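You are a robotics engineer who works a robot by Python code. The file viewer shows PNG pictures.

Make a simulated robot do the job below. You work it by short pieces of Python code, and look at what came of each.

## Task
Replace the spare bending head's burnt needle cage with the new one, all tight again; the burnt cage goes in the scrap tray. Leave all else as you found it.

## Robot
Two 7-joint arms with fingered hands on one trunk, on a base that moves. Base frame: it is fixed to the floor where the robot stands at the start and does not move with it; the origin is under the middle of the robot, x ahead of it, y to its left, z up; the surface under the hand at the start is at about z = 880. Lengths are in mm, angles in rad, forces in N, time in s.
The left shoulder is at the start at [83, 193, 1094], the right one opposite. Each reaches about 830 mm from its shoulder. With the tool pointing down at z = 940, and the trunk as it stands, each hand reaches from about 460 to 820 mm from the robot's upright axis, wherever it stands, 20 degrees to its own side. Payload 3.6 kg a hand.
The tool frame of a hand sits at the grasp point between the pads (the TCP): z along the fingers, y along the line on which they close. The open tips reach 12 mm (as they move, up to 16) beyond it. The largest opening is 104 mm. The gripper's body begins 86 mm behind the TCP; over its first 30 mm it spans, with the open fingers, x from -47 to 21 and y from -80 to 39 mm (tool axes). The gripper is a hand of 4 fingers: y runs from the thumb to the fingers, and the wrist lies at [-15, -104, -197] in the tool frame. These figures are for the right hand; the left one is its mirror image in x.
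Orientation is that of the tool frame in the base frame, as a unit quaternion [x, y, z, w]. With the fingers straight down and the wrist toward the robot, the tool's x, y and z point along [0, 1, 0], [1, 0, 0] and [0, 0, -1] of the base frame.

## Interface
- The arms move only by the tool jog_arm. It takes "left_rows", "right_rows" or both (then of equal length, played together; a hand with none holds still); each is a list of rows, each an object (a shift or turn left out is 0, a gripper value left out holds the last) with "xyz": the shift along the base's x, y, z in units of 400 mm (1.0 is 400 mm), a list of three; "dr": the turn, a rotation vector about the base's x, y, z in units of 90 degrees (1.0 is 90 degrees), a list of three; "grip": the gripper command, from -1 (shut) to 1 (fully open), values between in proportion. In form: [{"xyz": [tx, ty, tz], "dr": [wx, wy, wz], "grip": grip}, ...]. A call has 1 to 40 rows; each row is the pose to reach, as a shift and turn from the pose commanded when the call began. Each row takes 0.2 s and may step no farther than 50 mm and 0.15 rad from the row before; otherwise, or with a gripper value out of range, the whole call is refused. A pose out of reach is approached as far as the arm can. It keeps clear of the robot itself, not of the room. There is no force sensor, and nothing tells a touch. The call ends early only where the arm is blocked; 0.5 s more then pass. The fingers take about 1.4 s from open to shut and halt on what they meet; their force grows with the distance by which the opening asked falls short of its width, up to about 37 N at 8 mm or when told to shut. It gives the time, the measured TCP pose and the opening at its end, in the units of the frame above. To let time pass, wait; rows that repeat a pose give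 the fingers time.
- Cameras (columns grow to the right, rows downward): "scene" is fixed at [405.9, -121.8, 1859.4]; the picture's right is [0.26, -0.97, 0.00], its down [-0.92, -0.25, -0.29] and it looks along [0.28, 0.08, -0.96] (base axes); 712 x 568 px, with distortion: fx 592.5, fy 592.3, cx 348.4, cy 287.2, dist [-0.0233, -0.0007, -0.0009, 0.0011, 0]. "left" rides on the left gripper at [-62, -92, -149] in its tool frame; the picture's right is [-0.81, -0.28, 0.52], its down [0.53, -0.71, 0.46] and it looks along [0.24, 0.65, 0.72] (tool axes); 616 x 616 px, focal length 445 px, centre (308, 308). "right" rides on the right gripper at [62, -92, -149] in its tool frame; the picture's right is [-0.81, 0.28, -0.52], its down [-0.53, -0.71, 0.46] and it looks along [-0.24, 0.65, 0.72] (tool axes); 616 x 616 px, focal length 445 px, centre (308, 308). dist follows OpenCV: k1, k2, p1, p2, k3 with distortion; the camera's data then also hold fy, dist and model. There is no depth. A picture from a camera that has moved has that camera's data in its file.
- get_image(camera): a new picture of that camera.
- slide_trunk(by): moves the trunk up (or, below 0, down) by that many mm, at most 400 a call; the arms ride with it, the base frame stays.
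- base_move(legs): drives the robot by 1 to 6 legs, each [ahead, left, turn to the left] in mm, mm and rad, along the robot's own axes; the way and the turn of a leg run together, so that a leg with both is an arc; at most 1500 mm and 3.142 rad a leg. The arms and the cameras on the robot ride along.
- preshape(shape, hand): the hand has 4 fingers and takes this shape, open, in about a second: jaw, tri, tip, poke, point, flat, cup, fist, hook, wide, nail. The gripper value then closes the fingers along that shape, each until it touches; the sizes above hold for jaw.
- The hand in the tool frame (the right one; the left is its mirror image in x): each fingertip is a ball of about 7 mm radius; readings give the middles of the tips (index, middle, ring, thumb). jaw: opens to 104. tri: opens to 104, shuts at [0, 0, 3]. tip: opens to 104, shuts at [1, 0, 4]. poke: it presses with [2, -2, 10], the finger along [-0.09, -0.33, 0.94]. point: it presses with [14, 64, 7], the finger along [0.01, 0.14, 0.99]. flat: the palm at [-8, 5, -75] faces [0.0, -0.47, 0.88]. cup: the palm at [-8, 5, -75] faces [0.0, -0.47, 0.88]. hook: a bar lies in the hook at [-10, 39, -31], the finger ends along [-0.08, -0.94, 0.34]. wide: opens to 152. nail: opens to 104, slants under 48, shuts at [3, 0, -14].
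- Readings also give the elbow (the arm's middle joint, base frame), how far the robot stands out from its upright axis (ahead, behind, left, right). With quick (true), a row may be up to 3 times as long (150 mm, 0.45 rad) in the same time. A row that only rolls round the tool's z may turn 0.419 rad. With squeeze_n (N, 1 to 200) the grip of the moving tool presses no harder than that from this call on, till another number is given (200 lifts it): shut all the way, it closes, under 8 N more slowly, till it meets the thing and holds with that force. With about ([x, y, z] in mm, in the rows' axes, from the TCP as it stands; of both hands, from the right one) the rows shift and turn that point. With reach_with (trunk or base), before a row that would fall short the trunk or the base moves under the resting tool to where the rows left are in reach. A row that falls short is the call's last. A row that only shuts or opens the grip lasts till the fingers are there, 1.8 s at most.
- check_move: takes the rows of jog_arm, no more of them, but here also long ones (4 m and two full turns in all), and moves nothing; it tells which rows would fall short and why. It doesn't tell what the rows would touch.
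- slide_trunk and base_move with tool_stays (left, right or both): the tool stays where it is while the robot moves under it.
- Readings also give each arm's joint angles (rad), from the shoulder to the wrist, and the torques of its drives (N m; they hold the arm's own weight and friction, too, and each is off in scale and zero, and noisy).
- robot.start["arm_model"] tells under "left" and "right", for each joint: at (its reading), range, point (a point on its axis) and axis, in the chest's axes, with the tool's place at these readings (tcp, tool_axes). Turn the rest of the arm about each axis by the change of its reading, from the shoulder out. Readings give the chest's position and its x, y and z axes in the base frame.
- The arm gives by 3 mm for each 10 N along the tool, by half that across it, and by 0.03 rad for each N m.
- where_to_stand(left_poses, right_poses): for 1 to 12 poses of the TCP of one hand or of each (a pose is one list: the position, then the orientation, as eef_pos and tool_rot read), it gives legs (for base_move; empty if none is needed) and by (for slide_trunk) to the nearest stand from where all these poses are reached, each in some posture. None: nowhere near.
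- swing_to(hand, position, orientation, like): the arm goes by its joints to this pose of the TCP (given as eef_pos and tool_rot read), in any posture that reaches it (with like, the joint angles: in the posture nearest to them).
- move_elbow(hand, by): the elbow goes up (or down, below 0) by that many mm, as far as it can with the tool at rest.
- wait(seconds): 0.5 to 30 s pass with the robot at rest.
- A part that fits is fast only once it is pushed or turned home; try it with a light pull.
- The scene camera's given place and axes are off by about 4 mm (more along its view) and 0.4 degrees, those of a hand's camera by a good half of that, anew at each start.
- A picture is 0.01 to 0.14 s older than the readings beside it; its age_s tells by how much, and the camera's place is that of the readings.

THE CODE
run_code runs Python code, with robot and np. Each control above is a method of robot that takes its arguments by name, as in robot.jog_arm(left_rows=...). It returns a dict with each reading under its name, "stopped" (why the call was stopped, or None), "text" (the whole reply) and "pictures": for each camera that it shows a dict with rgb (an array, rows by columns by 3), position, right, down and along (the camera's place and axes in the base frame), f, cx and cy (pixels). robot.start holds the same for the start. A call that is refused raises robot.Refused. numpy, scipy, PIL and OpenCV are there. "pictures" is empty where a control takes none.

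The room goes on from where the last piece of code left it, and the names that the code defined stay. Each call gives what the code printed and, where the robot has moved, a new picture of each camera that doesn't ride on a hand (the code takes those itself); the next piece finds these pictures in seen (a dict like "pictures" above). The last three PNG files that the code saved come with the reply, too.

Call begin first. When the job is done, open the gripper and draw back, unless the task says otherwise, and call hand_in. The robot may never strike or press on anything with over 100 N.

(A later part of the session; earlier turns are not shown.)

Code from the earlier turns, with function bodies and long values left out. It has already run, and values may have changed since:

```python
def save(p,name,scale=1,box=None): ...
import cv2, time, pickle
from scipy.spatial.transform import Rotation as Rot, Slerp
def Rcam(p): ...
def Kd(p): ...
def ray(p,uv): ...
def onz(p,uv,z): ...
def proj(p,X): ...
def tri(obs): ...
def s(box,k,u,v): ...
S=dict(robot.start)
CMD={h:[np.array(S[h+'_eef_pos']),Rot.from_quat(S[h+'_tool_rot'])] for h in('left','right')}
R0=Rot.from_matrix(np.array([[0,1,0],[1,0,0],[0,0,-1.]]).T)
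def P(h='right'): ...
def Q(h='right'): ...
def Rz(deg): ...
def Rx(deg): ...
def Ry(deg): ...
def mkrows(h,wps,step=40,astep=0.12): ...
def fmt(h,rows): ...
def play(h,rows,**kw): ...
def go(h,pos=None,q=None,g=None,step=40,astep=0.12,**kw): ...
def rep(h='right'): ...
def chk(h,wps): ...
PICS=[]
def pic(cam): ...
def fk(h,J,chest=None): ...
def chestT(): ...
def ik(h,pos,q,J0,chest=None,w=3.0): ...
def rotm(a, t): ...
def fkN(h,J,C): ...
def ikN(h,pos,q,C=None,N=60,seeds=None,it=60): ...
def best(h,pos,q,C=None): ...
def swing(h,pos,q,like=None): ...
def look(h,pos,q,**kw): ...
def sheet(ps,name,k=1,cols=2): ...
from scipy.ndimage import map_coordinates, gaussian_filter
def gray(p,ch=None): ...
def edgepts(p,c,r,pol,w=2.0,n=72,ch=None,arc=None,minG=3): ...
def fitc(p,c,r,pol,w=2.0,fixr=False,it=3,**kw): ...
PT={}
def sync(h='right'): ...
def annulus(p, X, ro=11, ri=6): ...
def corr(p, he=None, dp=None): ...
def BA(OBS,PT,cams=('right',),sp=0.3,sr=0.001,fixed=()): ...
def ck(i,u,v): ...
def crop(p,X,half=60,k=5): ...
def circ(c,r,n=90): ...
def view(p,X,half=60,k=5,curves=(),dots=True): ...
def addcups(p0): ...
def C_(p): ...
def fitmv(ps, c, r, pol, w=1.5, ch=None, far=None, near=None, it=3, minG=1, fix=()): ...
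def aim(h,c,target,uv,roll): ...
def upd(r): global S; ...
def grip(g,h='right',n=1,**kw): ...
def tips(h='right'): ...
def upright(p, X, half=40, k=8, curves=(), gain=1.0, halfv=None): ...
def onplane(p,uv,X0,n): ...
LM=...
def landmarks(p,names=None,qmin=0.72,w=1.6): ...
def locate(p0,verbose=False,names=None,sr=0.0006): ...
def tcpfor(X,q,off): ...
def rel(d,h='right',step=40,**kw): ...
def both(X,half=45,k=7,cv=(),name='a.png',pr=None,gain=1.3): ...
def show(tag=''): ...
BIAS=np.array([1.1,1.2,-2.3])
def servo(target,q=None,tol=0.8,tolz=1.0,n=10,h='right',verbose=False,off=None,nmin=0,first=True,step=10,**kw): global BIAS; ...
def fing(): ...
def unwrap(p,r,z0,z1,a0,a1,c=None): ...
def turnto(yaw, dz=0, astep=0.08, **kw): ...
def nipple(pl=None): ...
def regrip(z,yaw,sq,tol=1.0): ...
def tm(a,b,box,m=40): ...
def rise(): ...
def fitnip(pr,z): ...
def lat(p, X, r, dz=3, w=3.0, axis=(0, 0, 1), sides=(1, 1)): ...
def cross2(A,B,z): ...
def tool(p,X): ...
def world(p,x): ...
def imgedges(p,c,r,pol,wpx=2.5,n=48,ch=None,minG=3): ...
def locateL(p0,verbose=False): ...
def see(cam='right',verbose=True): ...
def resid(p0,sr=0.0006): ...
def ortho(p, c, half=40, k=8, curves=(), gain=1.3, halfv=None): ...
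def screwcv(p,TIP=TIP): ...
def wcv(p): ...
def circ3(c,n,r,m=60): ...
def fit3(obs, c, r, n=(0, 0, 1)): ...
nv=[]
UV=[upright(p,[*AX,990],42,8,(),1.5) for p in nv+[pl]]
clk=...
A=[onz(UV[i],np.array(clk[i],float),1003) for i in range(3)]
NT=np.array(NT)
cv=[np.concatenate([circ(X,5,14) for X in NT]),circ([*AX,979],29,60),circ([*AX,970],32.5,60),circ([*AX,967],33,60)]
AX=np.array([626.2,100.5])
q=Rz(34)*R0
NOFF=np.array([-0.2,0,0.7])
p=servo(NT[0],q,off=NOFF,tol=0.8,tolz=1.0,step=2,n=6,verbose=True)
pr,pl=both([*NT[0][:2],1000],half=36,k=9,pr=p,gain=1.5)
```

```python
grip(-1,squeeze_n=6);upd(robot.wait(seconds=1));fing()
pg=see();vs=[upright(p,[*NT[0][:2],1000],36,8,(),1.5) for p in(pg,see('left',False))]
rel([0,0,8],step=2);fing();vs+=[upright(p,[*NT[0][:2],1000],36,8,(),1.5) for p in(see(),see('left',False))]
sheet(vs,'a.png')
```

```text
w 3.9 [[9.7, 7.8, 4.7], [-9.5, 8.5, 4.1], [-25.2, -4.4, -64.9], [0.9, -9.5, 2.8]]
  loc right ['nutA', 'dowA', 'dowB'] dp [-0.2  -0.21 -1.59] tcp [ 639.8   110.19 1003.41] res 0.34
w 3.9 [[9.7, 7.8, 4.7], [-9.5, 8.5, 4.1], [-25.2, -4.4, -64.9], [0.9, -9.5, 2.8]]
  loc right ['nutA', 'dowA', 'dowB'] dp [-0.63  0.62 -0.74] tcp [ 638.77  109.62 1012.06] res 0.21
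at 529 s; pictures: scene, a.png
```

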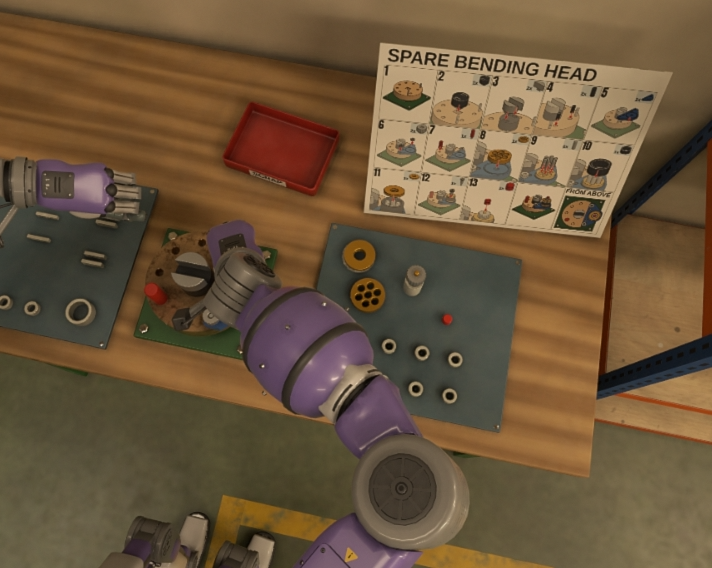

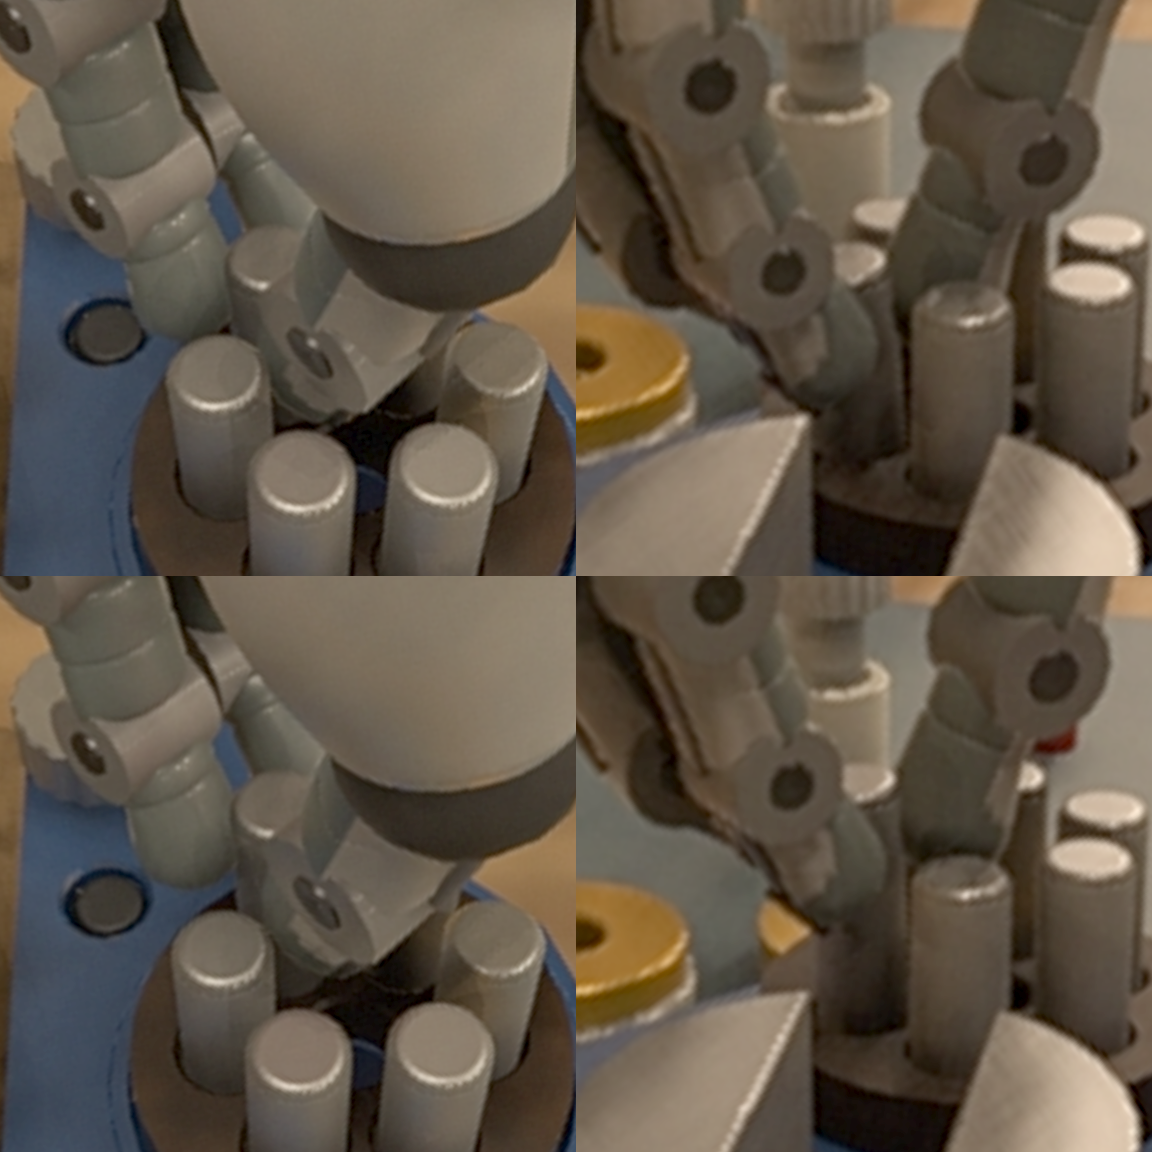

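```python
rel([0,0,10],step=2.5);rel([0,0,40],step=8);fing()
pr=see();pl=see('left')
def ncv(p,top,bot): return [circ3(world(p,top),p['Q'].apply(top-bot),6,30),circ3(world(p,bot),p['Q'].apply(top-bot),6,30)]
top=np.array([0,1.,0]);bot=np.array([0,1.,36])
sheet([upright(p,world(pr,[0,0,18]),30,11,ncv(pr,top,bot),1.5) for p in(pr,pl)],'a.png')
```

```text
w 4.4 [[9.7, 7.8, 4.7], [-7.5, 8.6, 3.4], [-24.9, -3.9, -65.2], [-0.5, -10.4, 1.8]]
  loc right ['nutA', 'nutB', 'dowA', 'dowB'] dp [-0.63  0.23 -1.63] tcp [ 639.47  108.93 1061.37] res 0.35
  locL n 16 dp [ 0.66 -0.56 -1.18] [-0.12  0.02  0.08] res 0.1
at 531 s; pictures: scene, a.png
```

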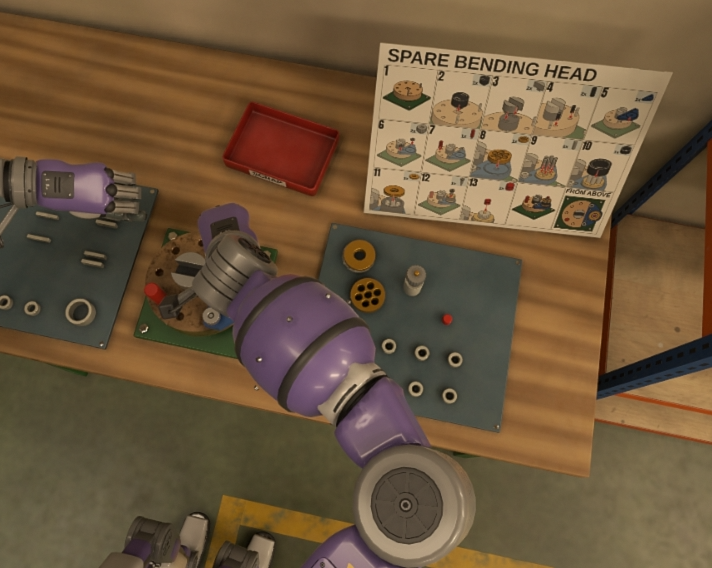

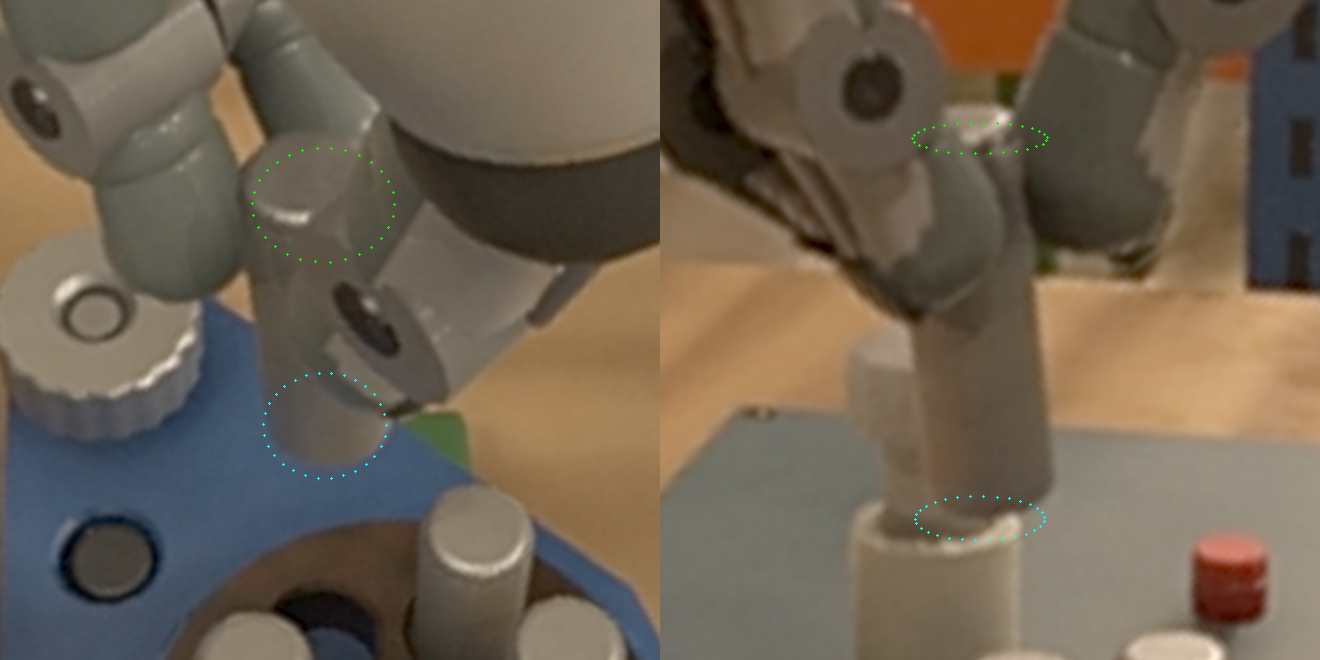

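```python
NL=36.0
def nsil(p,T,B,kind,r=6.0):
    # silhouette points (3D) and outward directions of a chamfered needle from top T to bottom B
    a=(B-T);L=np.linalg.norm(a);a=a/L;v=(T+B)/2-p['position'];v/=np.linalg.norm(v)
    n=np.cross(a,v);n/=np.linalg.norm(n)   # picture-right when upright is -n or n; sign fixed below
    if n@np.cross(v,[0,0,1])<0: n=-n
    t=np.cross(a,n);t*=-np.sign(t@v)        # toward the camera, across the axis
    steep=abs(a@v)>0.6;P_=[];N_=[]
    def side(sg,s0,s1):
        for s_ in np.arange(s0,s1,1.5): P_.append(T+a*s_+sg*r*n);N_.append(sg*n)
    def arc(c,rr_,a0,a1,sg):
        for th in np.radians(np.arange(a0,a1+.1,12)):
            d=np.sin(th)*n+sg*np.cos(th)*t;P_.append(c+rr_*d);N_.append(d)
    if kind=='right':
        side(-1,2,L-1.5);arc(B-a,r,-84,60,1);arc(T+a,r,-84,0,-1)
    else:
        side(-1,21,L-2);side(1,17,L-2);arc(B,r-1,-48,48,1)
    return np.array(P_),np.array(N_)
def gradimg(p):
    if 'G' not in p:
        a=gaussian_filter(p['rgb'].astype(float),(0.6,0.6,0));a=np.sqrt(a)*16
        p['G']=(np.gradient(a,axis=1),np.gradient(a,axis=0))
    return p['G']
def nscore(p,P_,N_):
    gx,gy=gradimg(p);uv=proj(p,P_);d=proj(p,P_+0.5*N_)-uv;d/=np.linalg.norm(d,axis=1)[:,None]
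    g=0
    for c in range(3):
        g=g+(map_coordinates(gx[...,c],[uv[:,1],uv[:,0]],order=1)*d[:,0]+map_coordinates(gy[...,c],[uv[:,1],uv[:,0]],order=1)*d[:,1])**2
    return np.sqrt(np.minimum(np.sqrt(g),25))
from scipy.optimize import minimize
def TB(x):
    T=np.array(x[:3]);d=np.array([x[3]-x[0],x[4]-x[1],0]);d[2]=np.sqrt(NL**2-d@d);return T,T+d
def fitneedle(pr,pl=None,x0=(0,2.5,-1,0,0.5),sd=(1.5,1.5,2,3,3),ntry=14,wp=0.04):
    x0=np.array(x0,float);sd=np.array(sd,float)
    def f(x):
        T,B=TB(x);T=world(pr,T);B=world(pr,B)
        s_=nscore(pr,*nsil(pr,T,B,'right')).mean()
        if pl is not None: s_+=nscore(pl,*nsil(pl,T,B,'left')).mean()
        return -s_+wp*(((x-x0)/sd)**2).sum()
    rs=np.random.RandomState(1);cand=[x0]+[x0+rs.randn(5)*sd*0.7 for _ in range(250)]
    cand.sort(key=f);res=[minimize(f,c,method='Nelder-Mead',options=dict(initial_simplex=c+np.r_[np.zeros((1,5)),np.eye(5)*0.6],xatol=0.05,fatol=0.003,maxfev=250)) for c in cand[:ntry//2]]
    b=min(res,key=lambda r:r.fun);T,B=TB(b.x)
    print('  needle top',T,'bot',B,'tilt',np.degrees(np.arctan2(B[:2]-T[:2],NL)),'score',round(-b.fun,2))
    return b.x
def nview(x,pr,pl=None,half=27,k=10,extra=(),X=None):
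    T,B=TB(x);T=world(pr,T);B=world(pr,B)
    return [upright(p,(T+B)/2 if X is None else X,half,k,[nsil(p,T,B,kd)[0],*extra],1.5) for p,kd in((pr,'right'),(pl,'left')) if p is not None]
t0=time.time();nx=fitneedle(pr,pl);print(time.time()-t0)
nx1=fitneedle(pr,None,nx,sd=(1,0.7,0.5,3,3))
sheet(nview(nx,pr,pl),'a.png',1.2)
```

```text
needle top [ 0.44  3.08 -2.08] bot [ 0.02 -0.24 33.77] tilt [-0.67 -5.27] score 7.81
2.882387638092041
  needle top [ 0.47  3.02 -2.03] bot [ 0.01 -0.14 33.83] tilt [-0.73 -5.01] score 3.62
at 531 s; pictures: a.png
```

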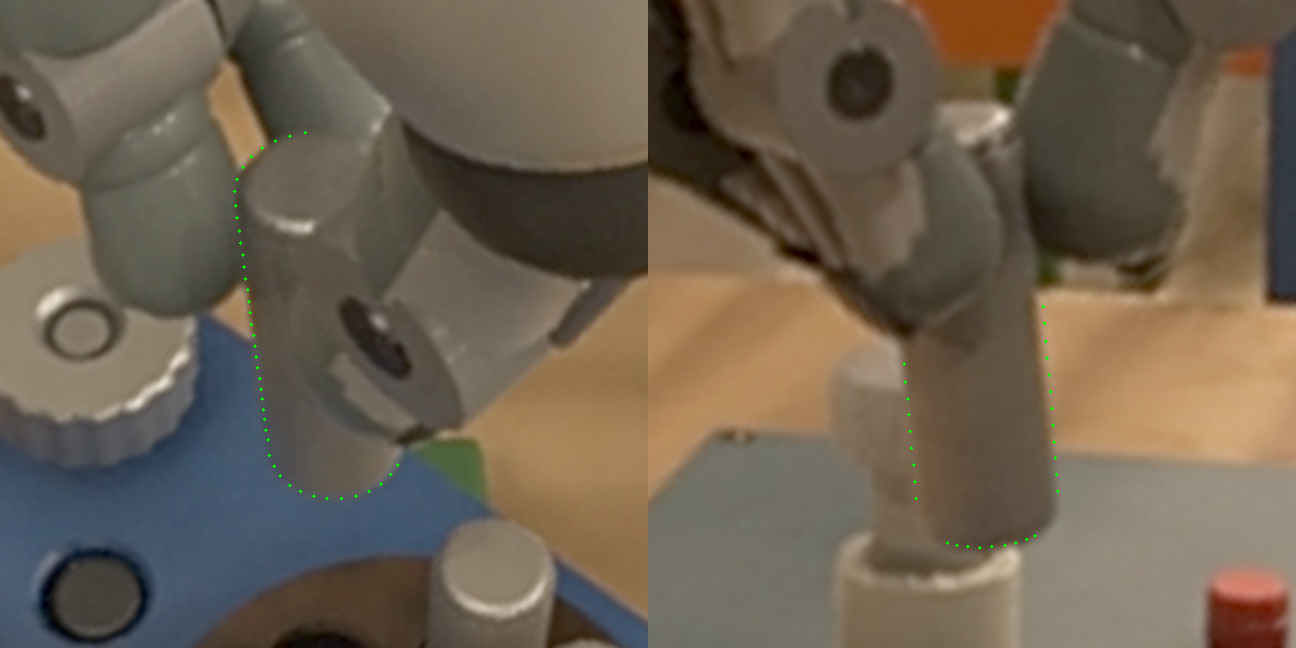

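```python
_nsil=nsil
def nsil(p,T,B,kind,r=5.8): return _nsil(p,T,B,kind,r)
_landmarks=landmarks
def landmarks(p,names=None,qmin=0.72,w=1.6):
    names=list(names or LM)
    return _landmarks(p,[n for n in names if n[0]!='c'] or ['nutA'],qmin,w)+_landmarks(p,[n for n in names if n[0]=='c'] or ['c0'],0.58,w)
def plumb(x,yaw):
    T,B=TB(x);a=(B-T)/NL
    return Rz(yaw)*R0*Rot.align_vectors([[0,0,1]],[a])[0]
def held(): return S['right_width']>1.5 and S['right_fingertips'][3][1]<-6.5
nx=fitneedle(pr,pl,nx,ntry=6)
cup=PT['c2'];q=plumb(nx,25)
go('right',[630,-20,1060],q,step=25,astep=0.08);print(held())
p=servo(cup+[0,0,14],q,off=TB(nx)[1],tol=3,tolz=3,step=25);fing()
nx=fitneedle(p,None,nx,sd=(0.7,0.7,0.5,2.5,2.5))
sheet(nview(nx,p,extra=[circ(cup,6.7,30)],half=35),'a.png')
```

```text
needle top [ 0.42  3.43 -1.89] bot [ 0.35 -0.51 33.89] tilt [-0.12 -6.23] score 7.99
True
  servo n 0 e [-0.02  1.18 -0.56] rot [-0.02  0.06  0.23] LM 5 bias [ 0.24  1.82 -2.94]
w 4.0 [[9.2, 7.4, 2.7], [-9.2, 9.0, 3.6], [-24.9, -3.9, -65.2], [0.0, -9.9, 3.3]]
  needle top [-0.23  2.22 -1.58] bot [-0.13 -0.47 34.32] tilt [ 0.17 -4.28] score 3.55
at 535 s; pictures: scene, a.png
```

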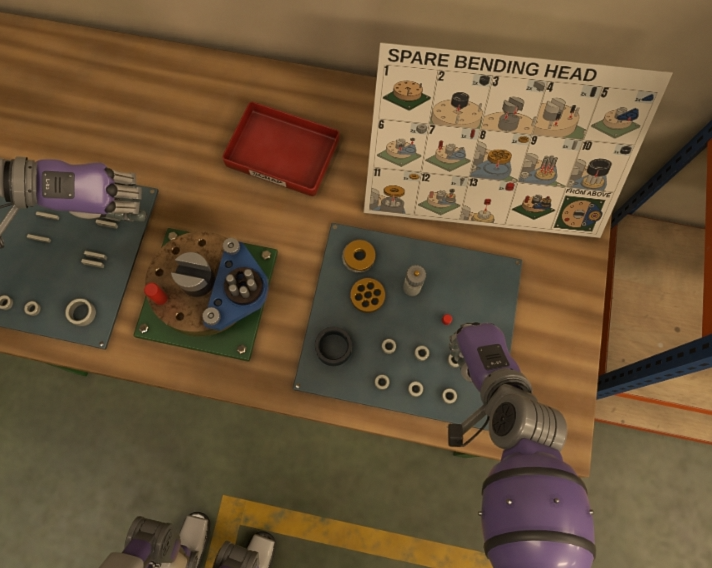

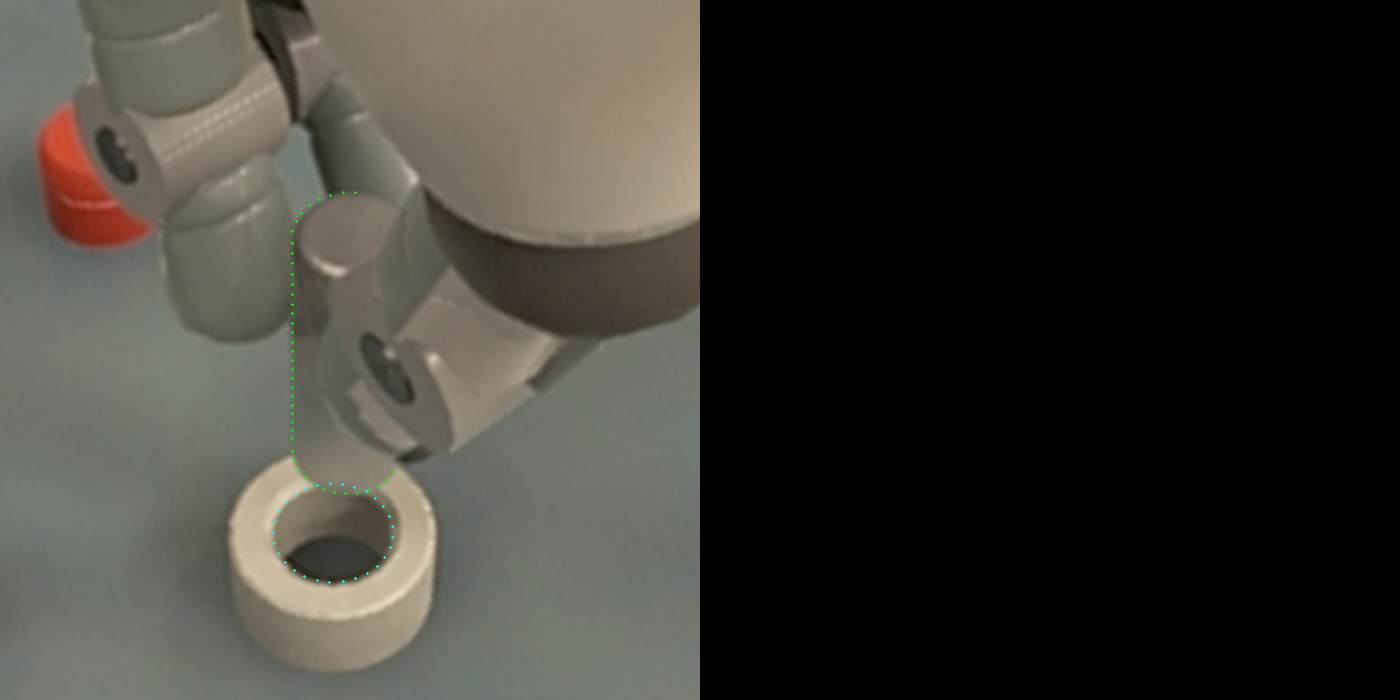

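```python
q=plumb(nx,25);Bt=TB(nx)[1]
p=servo(cup+[0,0,3.5],q,off=Bt,tol=1.3,tolz=1.5,step=5,nmin=2,n=6)
vs=nview(nx,p,extra=[circ(cup,6.7,30)],half=30,X=cup+[0,0,15])
go('right',cup+[0,0,-4]-q.apply(Bt)-BIAS,step=1.5);p=see();fing();print(world(p,Bt)-cup)
vs+=nview(nx,p,extra=[circ(cup,6.7,30)],half=30,X=cup+[0,0,15])
sheet(vs,'a.png')
```

```text
servo n 4 e [-0.85 -0.39 -1.49] rot [-0.05 -0.02  0.16] LM 5 bias [ 0.73  0.92 -2.41]
  loc right ['c0', 'c1', 'c2', 'c4', 'c5'] dp [ 0.52 -1.25  0.25] tcp [ 614.82 -254.35  925.55] res 0.55
w 4.0 [[9.2, 7.4, 2.7], [-9.2, 9.0, 3.6], [-24.9, -3.9, -65.2], [0.0, -9.9, 3.3]]
[-1.33 -1.07 -5.36]
at 541 s; pictures: scene, a.png
```

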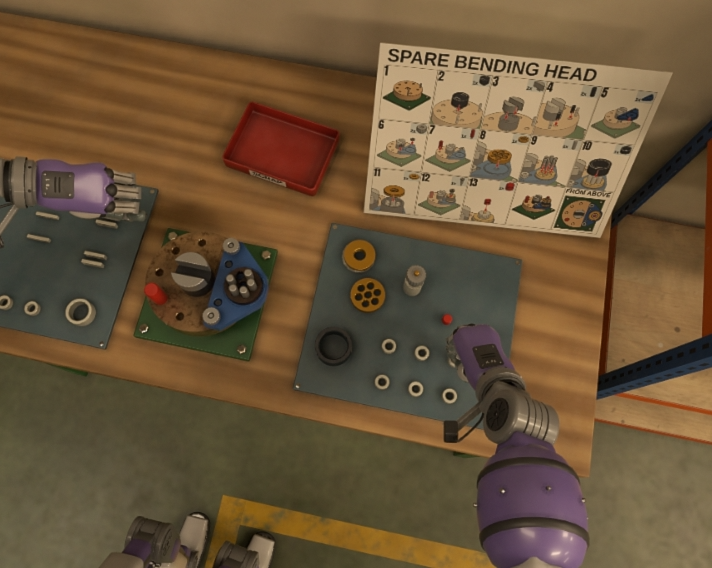

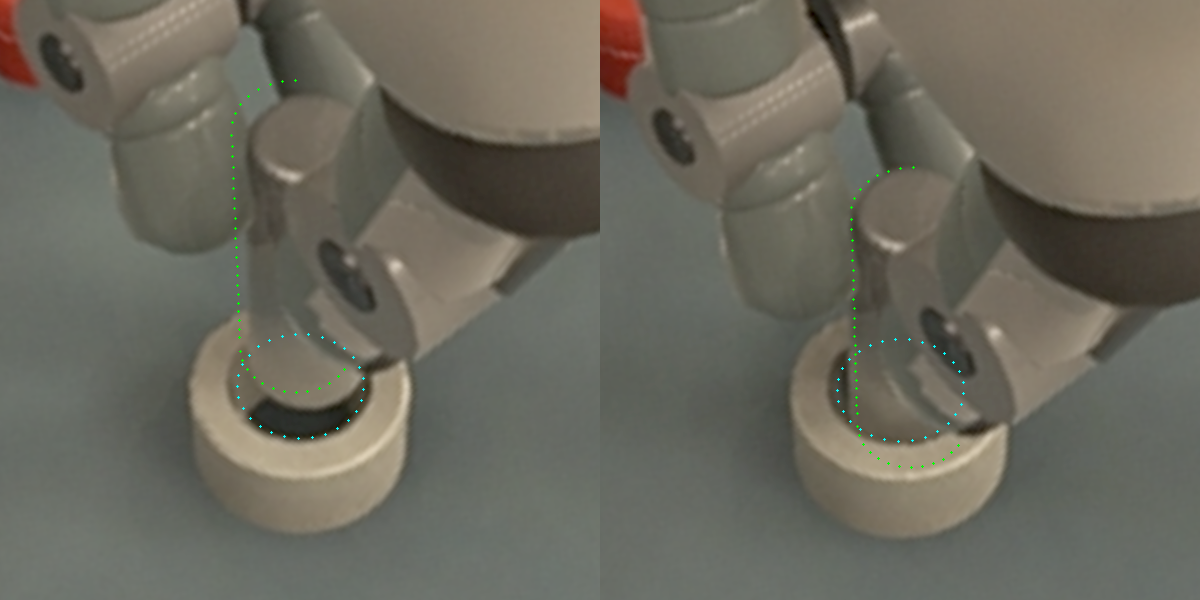

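```python
rp=[p for p in PICS if p['cam']=='right']
O=np.array([Rot.from_quat(p['q']).inv().apply(p['position']-p['tcp']) for p in rp])
Rm=Rot.from_matrix([Rot.from_quat(p['q']).inv().as_matrix()@Rcam(p) for p in rp])
print(np.median(O,0),O.std(0),np.mean(np.linalg.norm(O-np.median(O,0),axis=1)>0.5));print(O[-14:]-np.median(O,0))
print(np.degrees((Rm*Rm.mean().inv()).as_rotvec()).std(0))
```

```text
[  62.06  -91.93 -148.97] [0.88 0.85 0.85] 0.9730769230769231
[[ 2.33  0.33  0.37]
 [-1.45  1.29 -0.72]
 [-2.01  0.63  0.79]
 [-0.2   0.69 -1.12]
 [-0.14  0.6  -1.12]
 [-0.56  0.32  0.68]
 [-0.01  0.94 -2.02]
 [-0.76  0.22 -0.34]
 [ 0.85  0.85 -0.29]
 [ 0.66  0.47  0.69]
 [ 0.17  0.68 -0.7 ]
 [ 0.49 -1.61  0.35]
 [-1.14 -1.27 -0.44]
 [-0.51  0.25 -0.73]]
[0.09 0.09 0.07]
at 541 s; pictures: none, as the robot has not moved
```

```python
OC={'right':O.mean(0)};RC_={'right':Rm.mean()}
def fixp(p):
    if p['cam']=='right':
        Qt=Rot.from_matrix(Rcam(p))*RC_['right'].inv();p['q']=Qt.as_quat();p['tcp']=p['position']-Qt.apply(OC['right'])
for p in rp: fixp(p)
_pic=pic
def pic(cam):
    p=_pic(cam);fixp(p);return p
print(OC)
# the old repeatability test again (pictures 77..93 or so)
for p in rp[48:92]:
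    if abs(p['tcp'][2]-1070)<25: pp=locate(p,names=['nutA','nutB']);print(p['id'],pp['tcp'],end=' | ')
p=see();nx=fitneedle(p,None,nx,sd=(1,1,1,1,1));print(world(p,TB(nx)[1])-cup)
```

```text
{'right': array([  62.05,  -91.92, -149.  ])}
53 [ 626.98  100.84 1048.28] | 54 [ 626.21   99.7  1048.36] | 55 [ 624.71  100.65 1049.1 ] | 57 [ 625.49   99.49 1075.29] | 58 [ 625.47   99.61 1075.29] | 59 [ 625.45   99.67 1075.24] | 60 [ 625.41   99.66 1075.23] | 61 [ 625.41   99.67 1075.19] | 62 [ 625.45   99.63 1075.19] | 63 [ 625.44   99.61 1075.21] | 64 [ 625.44   99.63 1075.19] | 65 [ 625.44   99.62 1075.22] | 66 [ 625.43   99.62 1075.23] | 67 [ 625.45   99.62 1075.19] | 68 [ 626.42   99.7  1075.08] | 69 [ 626.34   99.84 1075.  ] | 70 [ 626.33   99.89 1074.92] | 71 [ 626.31   99.85 1074.95] | 72 [ 627.55   99.94 1074.87] | 73 [ 627.54  100.06 1073.25] | 74 [ 627.15  101.33 1070.74] | 75 [ 627.17  101.6  1067.59] | 76 [ 626.96  101.63 1066.88] | 77 [ 627.07  100.58 1064.71] | 78 [ 627.23  100.53 1062.5 ] | 79 [ 627.49  100.71 1070.43] | 80 [ 627.71  100.45 1069.23] | 81 [ 627.2   101.65 1071.01] | 82 [ 627.22  101.19 1071.06] | 83 [ 628.51  100.7  1069.39] | 84 [ 628.58  100.34 1069.92] | 85 [ 627.54   99.18 1070.31] | 86 [ 626.74  100.53 1070.19] | 87 [ 627.69  101.16 1070.53] | 88 [ 627.13   99.02 1069.61] | 89 [ 626.79  100.17 1081.14] | 90 [ 626.73  100.18 1078.9 ] | 91 [ 626.92  100.1  1075.01] | 92 [ 627.11  100.27 1073.32] | 93 [ 627.51  100.25 1070.67] | 94 [ 627.27  100.18 1067.33] | 95 [ 627.3   100.16 1064.14] | 96 [ 626.28  100.13 1048.1 ] | 97 [ 625.06  100.04 1047.95] |   loc right ['c0', 'c1', 'c2', 'c4', 'c5'] dp [ 0.54 -1.24  0.23] tcp [ 615.07 -254.49  926.1 ] res 0.35
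  needle top [-0.2   0.49 -1.74] bot [-0.07  1.82 34.24] tilt [0.22 2.11] score 3.65
[ 0.92 -0.15 -4.56]
at 541 s; pictures: none, as the robot has not moved
```

```python
rel([0,0,-6.5],step=1.5);p=see();fing();print(world(p,[0,0,34.2])-cup)
vs=[upright(p,cup+[0,0,15],30,8,[circ(cup+[0,0,24],5.8,30)],1.4)]
grip(-0.65);upd(robot.wait(seconds=0.5));fing();p=see();vs.append(upright(p,cup+[0,0,15],30,8,[circ(cup+[0,0,24],5.8,30)],1.4))
rel([0,0,30],step=6);p=see();vs.append(upright(p,cup+[0,0,15],30,8,[circ(cup+[0,0,24],5.8,30)],1.4))
sheet(vs,'a.png',1,3)
```

```text
loc right ['c0', 'c1', 'c4', 'c5'] dp [-0.63 -1.31 -0.01] tcp [ 616.65 -254.89  920.87] res 0.29
w 4.3 [[9.2, 7.4, 2.7], [-7.9, 8.5, 3.6], [-24.9, -3.9, -65.2], [-0.6, -10.1, 1.4]]
[ 0.88 -1.24 -9.88]
w 18.9 [[8.6, 15.3, 3.5], [-8.1, 16.0, 3.7], [-25.3, -6.4, -54.9], [-0.2, -16.7, 2.7]]
  loc right ['c0', 'c1', 'c4', 'c5'] dp [-0.73 -0.71  0.22] tcp [ 616.51 -254.83  919.99] res 0.14
  loc right ['c0', 'c1', 'c2', 'c4', 'c5'] dp [-0.24 -0.47 -0.78] tcp [ 616.6  -253.67  949.2 ] res 0.31
at 545 s; pictures: scene, a.png
```

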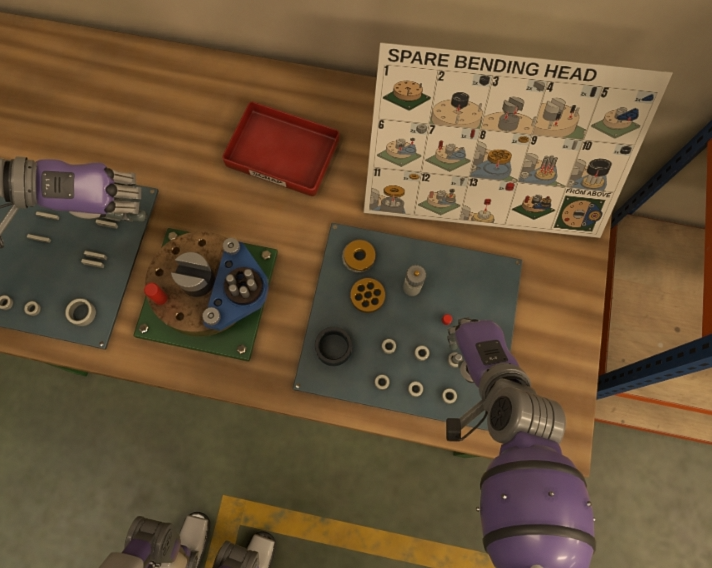

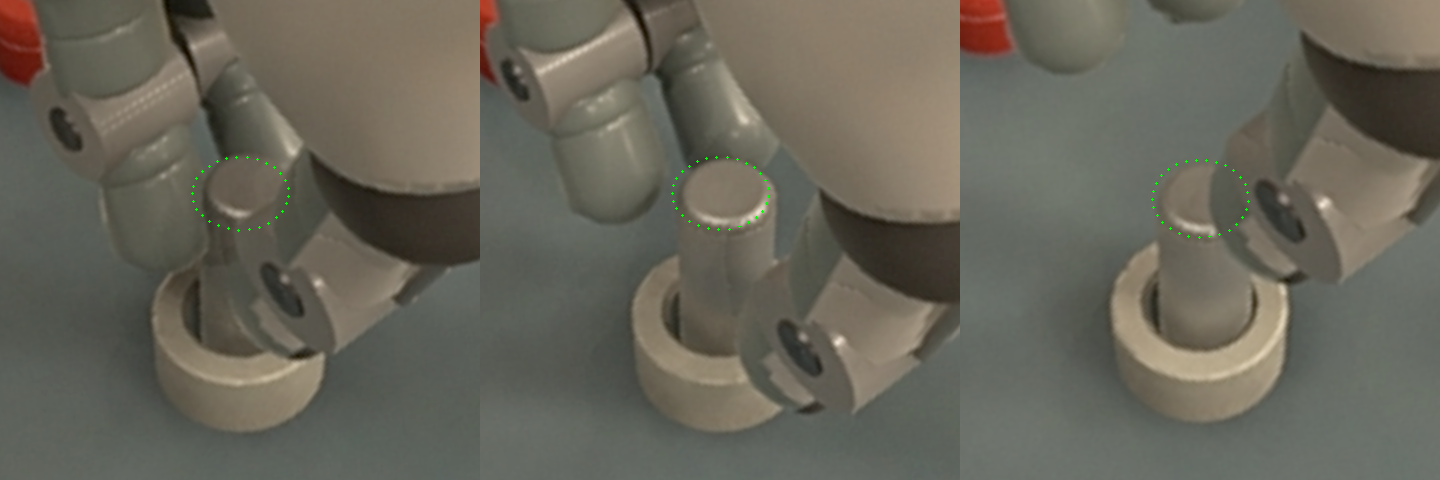

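```python
def servo(target,q=None,tol=0.6,tolz=0.8,n=6,h='right',verbose=False,off=None,nmin=0,step=10,**kw):
    global BIAS
    target=np.array(target,float);off=np.zeros(3) if off is None else np.array(off,float)
    qc=q;bs=[]
    go(h,target-q.apply(off)-BIAS,qc,step=step,**kw)
    for k in range(n):
        p=see(h,False);e=target-(p['tcp']+p['Q'].apply(off));er=(q*p['Q'].inv()).as_rotvec()
        bs.append(target-e-q.apply(off)-CMD[h][0])
        if verbose: print('  servo e',e,'rot',np.degrees(er),p['L'])
        wts=np.ones(len(bs));BIAS=(np.sum(bs,0)+0.4*BIAS)/(len(bs)+0.4)
        if (np.hypot(*e[:2])<tol and abs(e[2])<tolz and k>=nmin) or k==n-1: break
        c=target-q.apply(off)-BIAS
        wps=[(c,qc)] if np.linalg.norm(c-CMD[h][0])>1.5 else [(c+[0,0,1.5],qc),(c,qc)]
        play(h,mkrows(h,wps,step),**kw)
    print('  servo n',k,'e',e,'rot',np.degrees(er).round(1),'LM',len(p['L']),'bias',BIAS)
    return p
NOFF=np.array([-0.2,0.3,0.3])
def pickneedle(X,yaw,g=-0.78,name='a.png',hover=1045):
    q=Rz(yaw)*R0
    go('right',[*X[:2],hover],q,g=g,step=35,astep=0.14)
    p=servo(X+[0,0,17],q,off=NOFF,tol=0.6,tolz=1.5,step=10,nmin=1)
    p=servo(X,q,off=NOFF,tol=0.9,tolz=1.0,step=2.5,n=4);fing()
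    vs=[upright(p,X-[0,0,4],34,8,[circ(X,5,20)],1.5)]
    if np.linalg.norm(X-world(p,NOFF))>2: sheet(vs,name);raise RuntimeError('not there')
    grip(-1,squeeze_n=6);upd(robot.wait(seconds=1));fing()
    rel([0,0,16],step=2.5);p=see('right',False);vs.append(upright(p,X-[0,0,4],34,8,(),1.5))
    rel([0,0,40],step=8);fing()
    sheet(vs,name);return vs
def measure(yaw=20,at=(626,95,1060),x0=(0,2.3,-1.5,0,0)):
    go('right',at,Rz(yaw)*R0,step=30,astep=0.1);upd(robot.wait(seconds=0.5))
    pr=see('right',False);pl=see('left',False);nx=fitneedle(pr,pl,x0);return nx,pr,pl
go('right',[625,-150,1050],step=35)
vs=pickneedle(NT[1],-28)
nx,pr,pl=measure()
sheet(vs+nview(nx,pr,pl,half=34,k=8),'a.png')
```

```text
servo n 5 e [ 1.58 -1.19  0.11] rot [0.1 0.3 0. ] LM 5 bias [ 1.01  1.85 -3.  ]
  servo n 3 e [0.38 0.62 0.09] rot [ 0.   0.2 -0. ] LM 5 bias [ 0.1   1.98 -2.88]
w 12.3 [[9.4, 12.9, 4.0], [-9.3, 12.6, 3.8], [-25.3, -6.4, -54.9], [0.1, -14.0, 3.6]]
w 3.3 [[8.7, 9.6, 4.1], [-8.1, 8.7, 3.6], [-25.2, -4.7, -65.0], [-0.4, -8.8, 3.1]]
w 5.6 [[7.3, 9.4, 4.2], [-7.6, 9.1, 2.8], [-25.2, -4.3, -65.4], [-0.4, -8.8, 3.1]]
  needle top [ 0.31  2.77 -1.51] bot [ 0.77  0.14 34.39] tilt [ 0.72 -4.18] score 9.06
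at 565 s; pictures: scene, a.png
```

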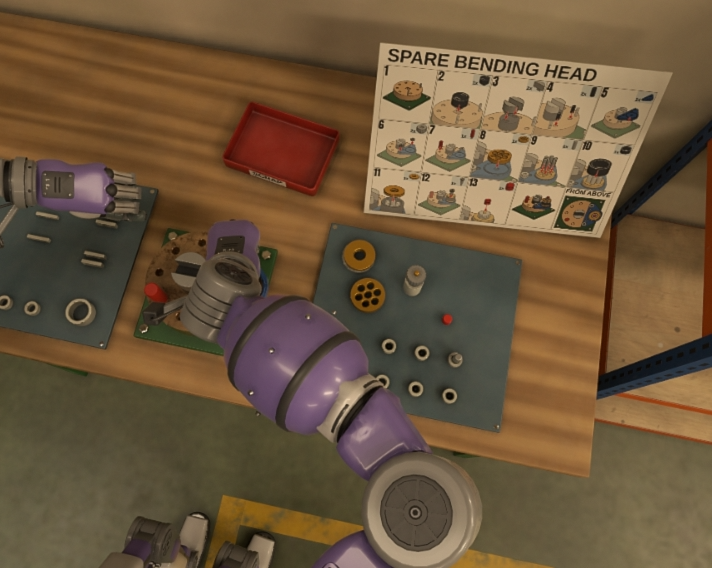

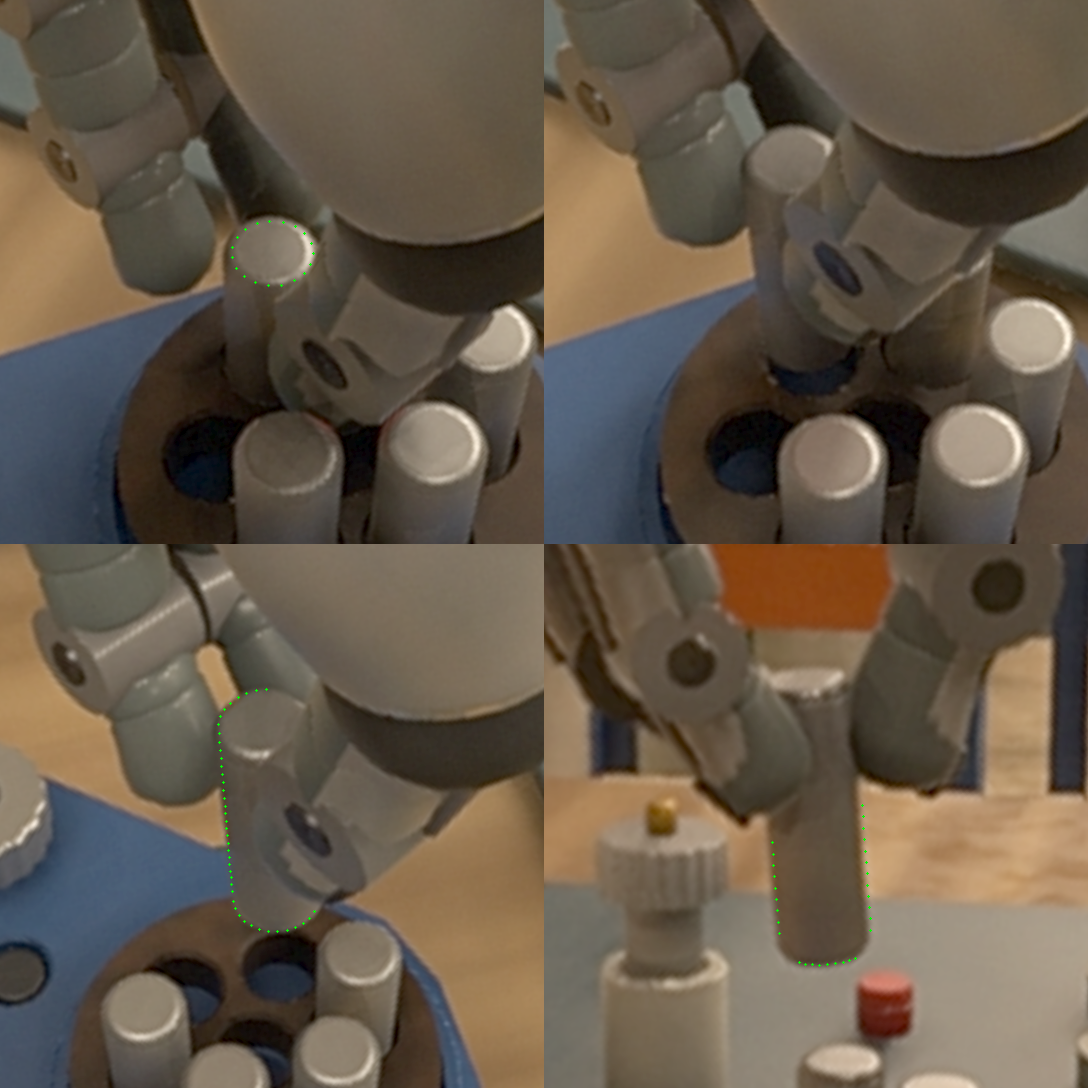

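```python
def seated(p,nx):
    # has the needle's top moved in the hand?  (fit of the upper outline only)
    T,B=TB(nx);a=(B-T)/NL;out=[]
    for dz in np.arange(-7,3.1,0.5):
        best_=0
        for dx in(-1,-.5,0,.5,1):
            T2=T+a*dz+np.array([dx*.83,dx*.56,0]);P_,N_=nsil(p,world(p,T2),world(p,T2+a*NL),'right')
            best_=max(best_,nscore(p,P_[-8:],N_[-8:]).mean())
        out.append((best_,dz))
    return max(out)[1]
def insert(hole,nx,yaw,depth,hover=14,gopen=-0.65,pl=False,up=30):
    q=plumb(nx,yaw)
    p=servo(hole+[0,0,hover],q,off=TB(nx)[1],tol=3,tolz=3,step=25);fing()
    assert held()
    nx=fitneedle(p,see('left',False) if pl else None,nx,sd=(0.7,0.7,0.5,2.5,2.5));q=plumb(nx,yaw);Bt=TB(nx)[1]
    p=servo(hole+[0,0,3.5],q,off=Bt,tol=0.7,tolz=1.5,step=5,nmin=1,n=5)
    ex=[circ(hole,6.7,30)];Xv=hole+[0,0,15]
    vs=nview(nx,p,extra=ex,half=30,k=8,X=Xv)
    go('right',hole+[0,0,-4]-q.apply(Bt)-BIAS,step=1.5);p=see('right',False);d=seated(p,nx);print('  in 4:',world(p,Bt)-hole,'slip',d)
    vs+=nview(nx,p,extra=ex,half=30,k=8,X=Xv)
    return nx,q,vs,d,world(p,Bt)[2]-hole[2]
def finish(hole,nx,q,vs,depth,gopen=-0.65,up=30,name='a.png'):
    Bt=TB(nx)[1];ex=[circ(hole,6.7,30)];Xv=hole+[0,0,15]
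    go('right',hole+[0,0,-depth]-q.apply(Bt)-BIAS,step=1.5);p=see('right',False);d=seated(p,nx);print('  deep:',world(p,Bt)-hole,'slip',d);fing()
    vs+=nview(nx,p,extra=ex,half=30,k=8,X=Xv)
    if d<-3 or world(p,Bt)[2]-hole[2]>-depth+3: sheet(vs,name,1,3);raise RuntimeError('not in')
    ex=[circ(hole+[0,0,24.3],5.8,30)]
    grip(gopen);upd(robot.wait(seconds=0.5));vs.append(upright(see('right',False),Xv,30,8,ex,1.5))
    rel([0,0,16],step=3);rel([0,0,up-16],step=10);vs.append(upright(see('right',False),Xv,30,8,ex,1.5))
    sheet(vs,name,1,3)
def tocup(c,nx,name='a.png'):
    go('right',[630,-20,1060],plumb(nx,25),step=25,astep=0.08)
    nx,q,vs,d,z=insert(PT[c],nx,25,11)
    if d<-2 or z>-2: sheet(vs,name);raise RuntimeError('on the rim?')
    finish(PT[c],nx,q,vs,10.8,name=name)
tocup('c5',nx)
```

```text
servo n 1 e [-0.48  0.62  0.08] rot [-0.1 -0.1 -0.2] LM 5 bias [ 0.37 -0.83 -2.19]
w 4.2 [[7.3, 9.4, 4.2], [-7.6, 9.1, 2.8], [-25.2, -4.3, -65.4], [0.3, -8.9, 1.9]]
  needle top [ 0.55  2.45 -1.35] bot [ 0.4   1.36 34.63] tilt [-0.25 -1.74] score 3.42
  servo n 1 e [-0.48  0.23  0.23] rot [ 0.1  0.2 -0.1] LM 5 bias [-0.13 -0.43 -2.44]
  in 4: [ 1.3   0.86 -3.42] slip 0.0
  deep: [  0.6    0.4  -11.04] slip -0.5
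w 2.7 [[8.8, 9.9, 4.0], [-8.7, 9.7, 3.6], [-25.2, -4.3, -65.4], [0.4, -7.3, 3.0]]
at 579 s; pictures: scene, a.png
```

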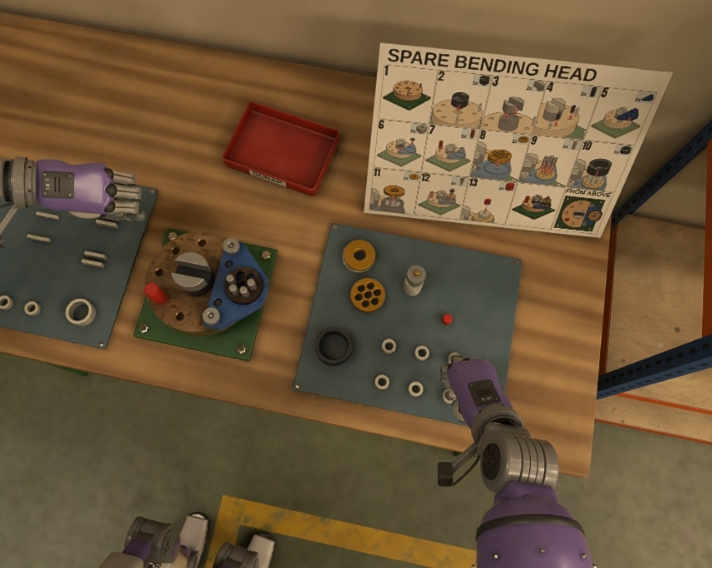

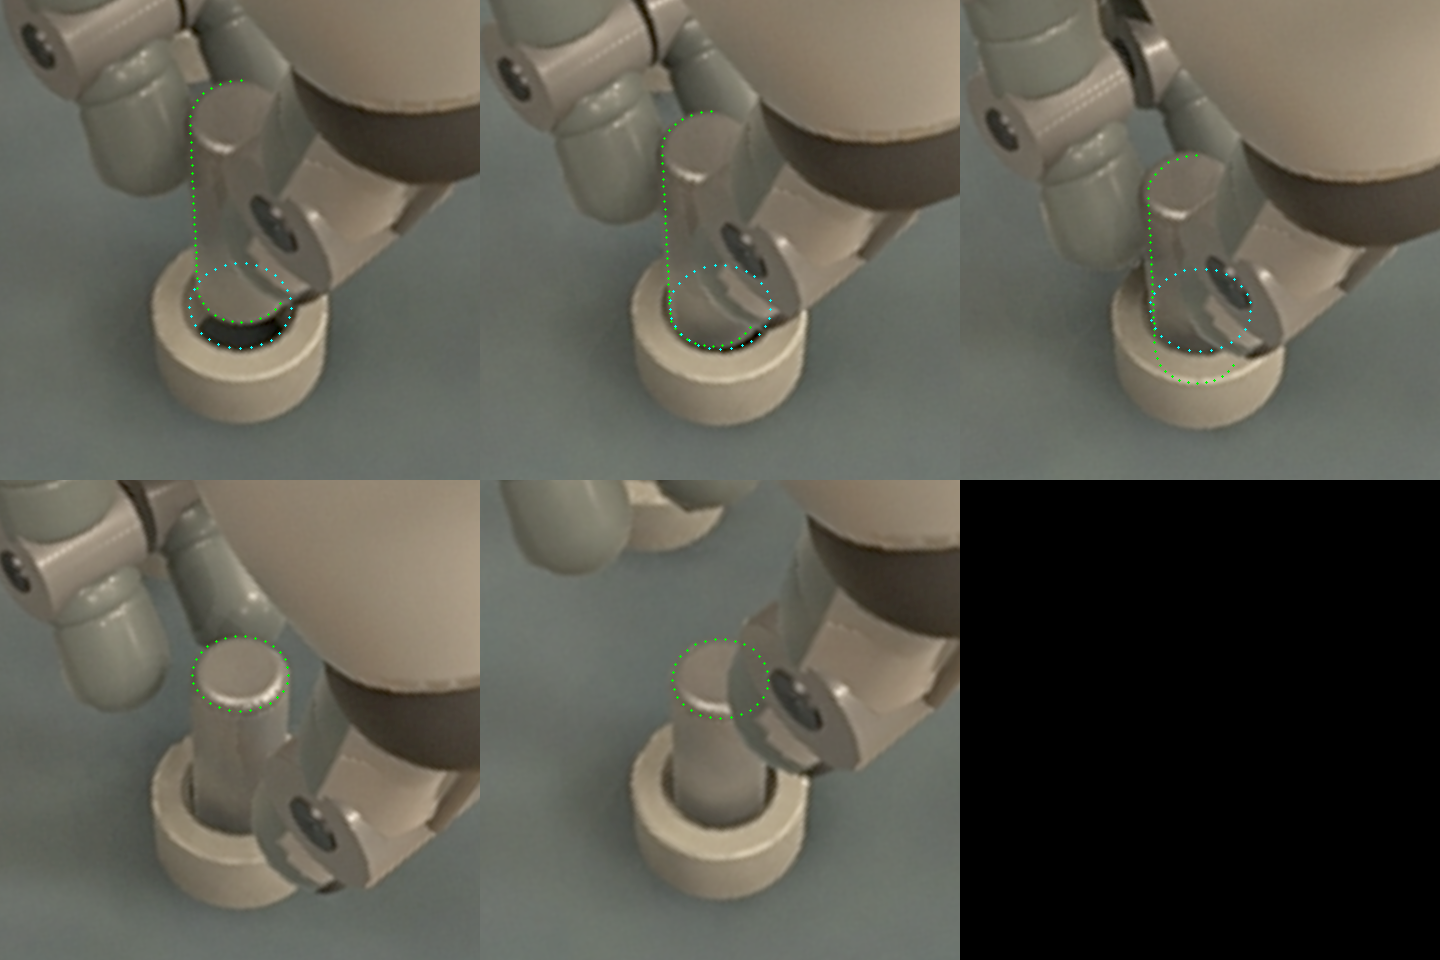

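```python
go('right',[590,-150,1050],step=35)
vs=pickneedle(NT[5],-34)
nx,pr,pl=measure()
sheet(vs+nview(nx,pr,pl,half=34,k=8),'b.png')
```

```text
servo n 5 e [-0.74  1.57  0.05] rot [ 0.1 -0.  -0.2] LM 5 bias [-0.09  2.17 -2.94]
  servo n 0 e [-0.08  0.12  0.3 ] rot [ 0.1 -0.  -0.2] LM 3 bias [-0.03  2.09 -3.16]
w 11.3 [[9.4, 13.4, 4.3], [-8.9, 13.5, 3.6], [-24.8, -6.3, -54.8], [0.0, -13.5, 3.1]]
w 3.9 [[9.3, 7.9, 3.9], [-8.8, 9.0, 4.3], [-24.7, -4.7, -64.6], [-0.5, -9.9, 2.9]]
w 3.9 [[9.3, 7.9, 3.9], [-8.8, 9.0, 4.3], [-24.7, -4.7, -64.6], [-0.5, -9.9, 2.9]]
  needle top [ 0.52  2.15 -0.49] bot [ 0.62  0.86 35.49] tilt [ 0.15 -2.05] score 8.94
at 597 s; pictures: scene, a.png, b.png
```

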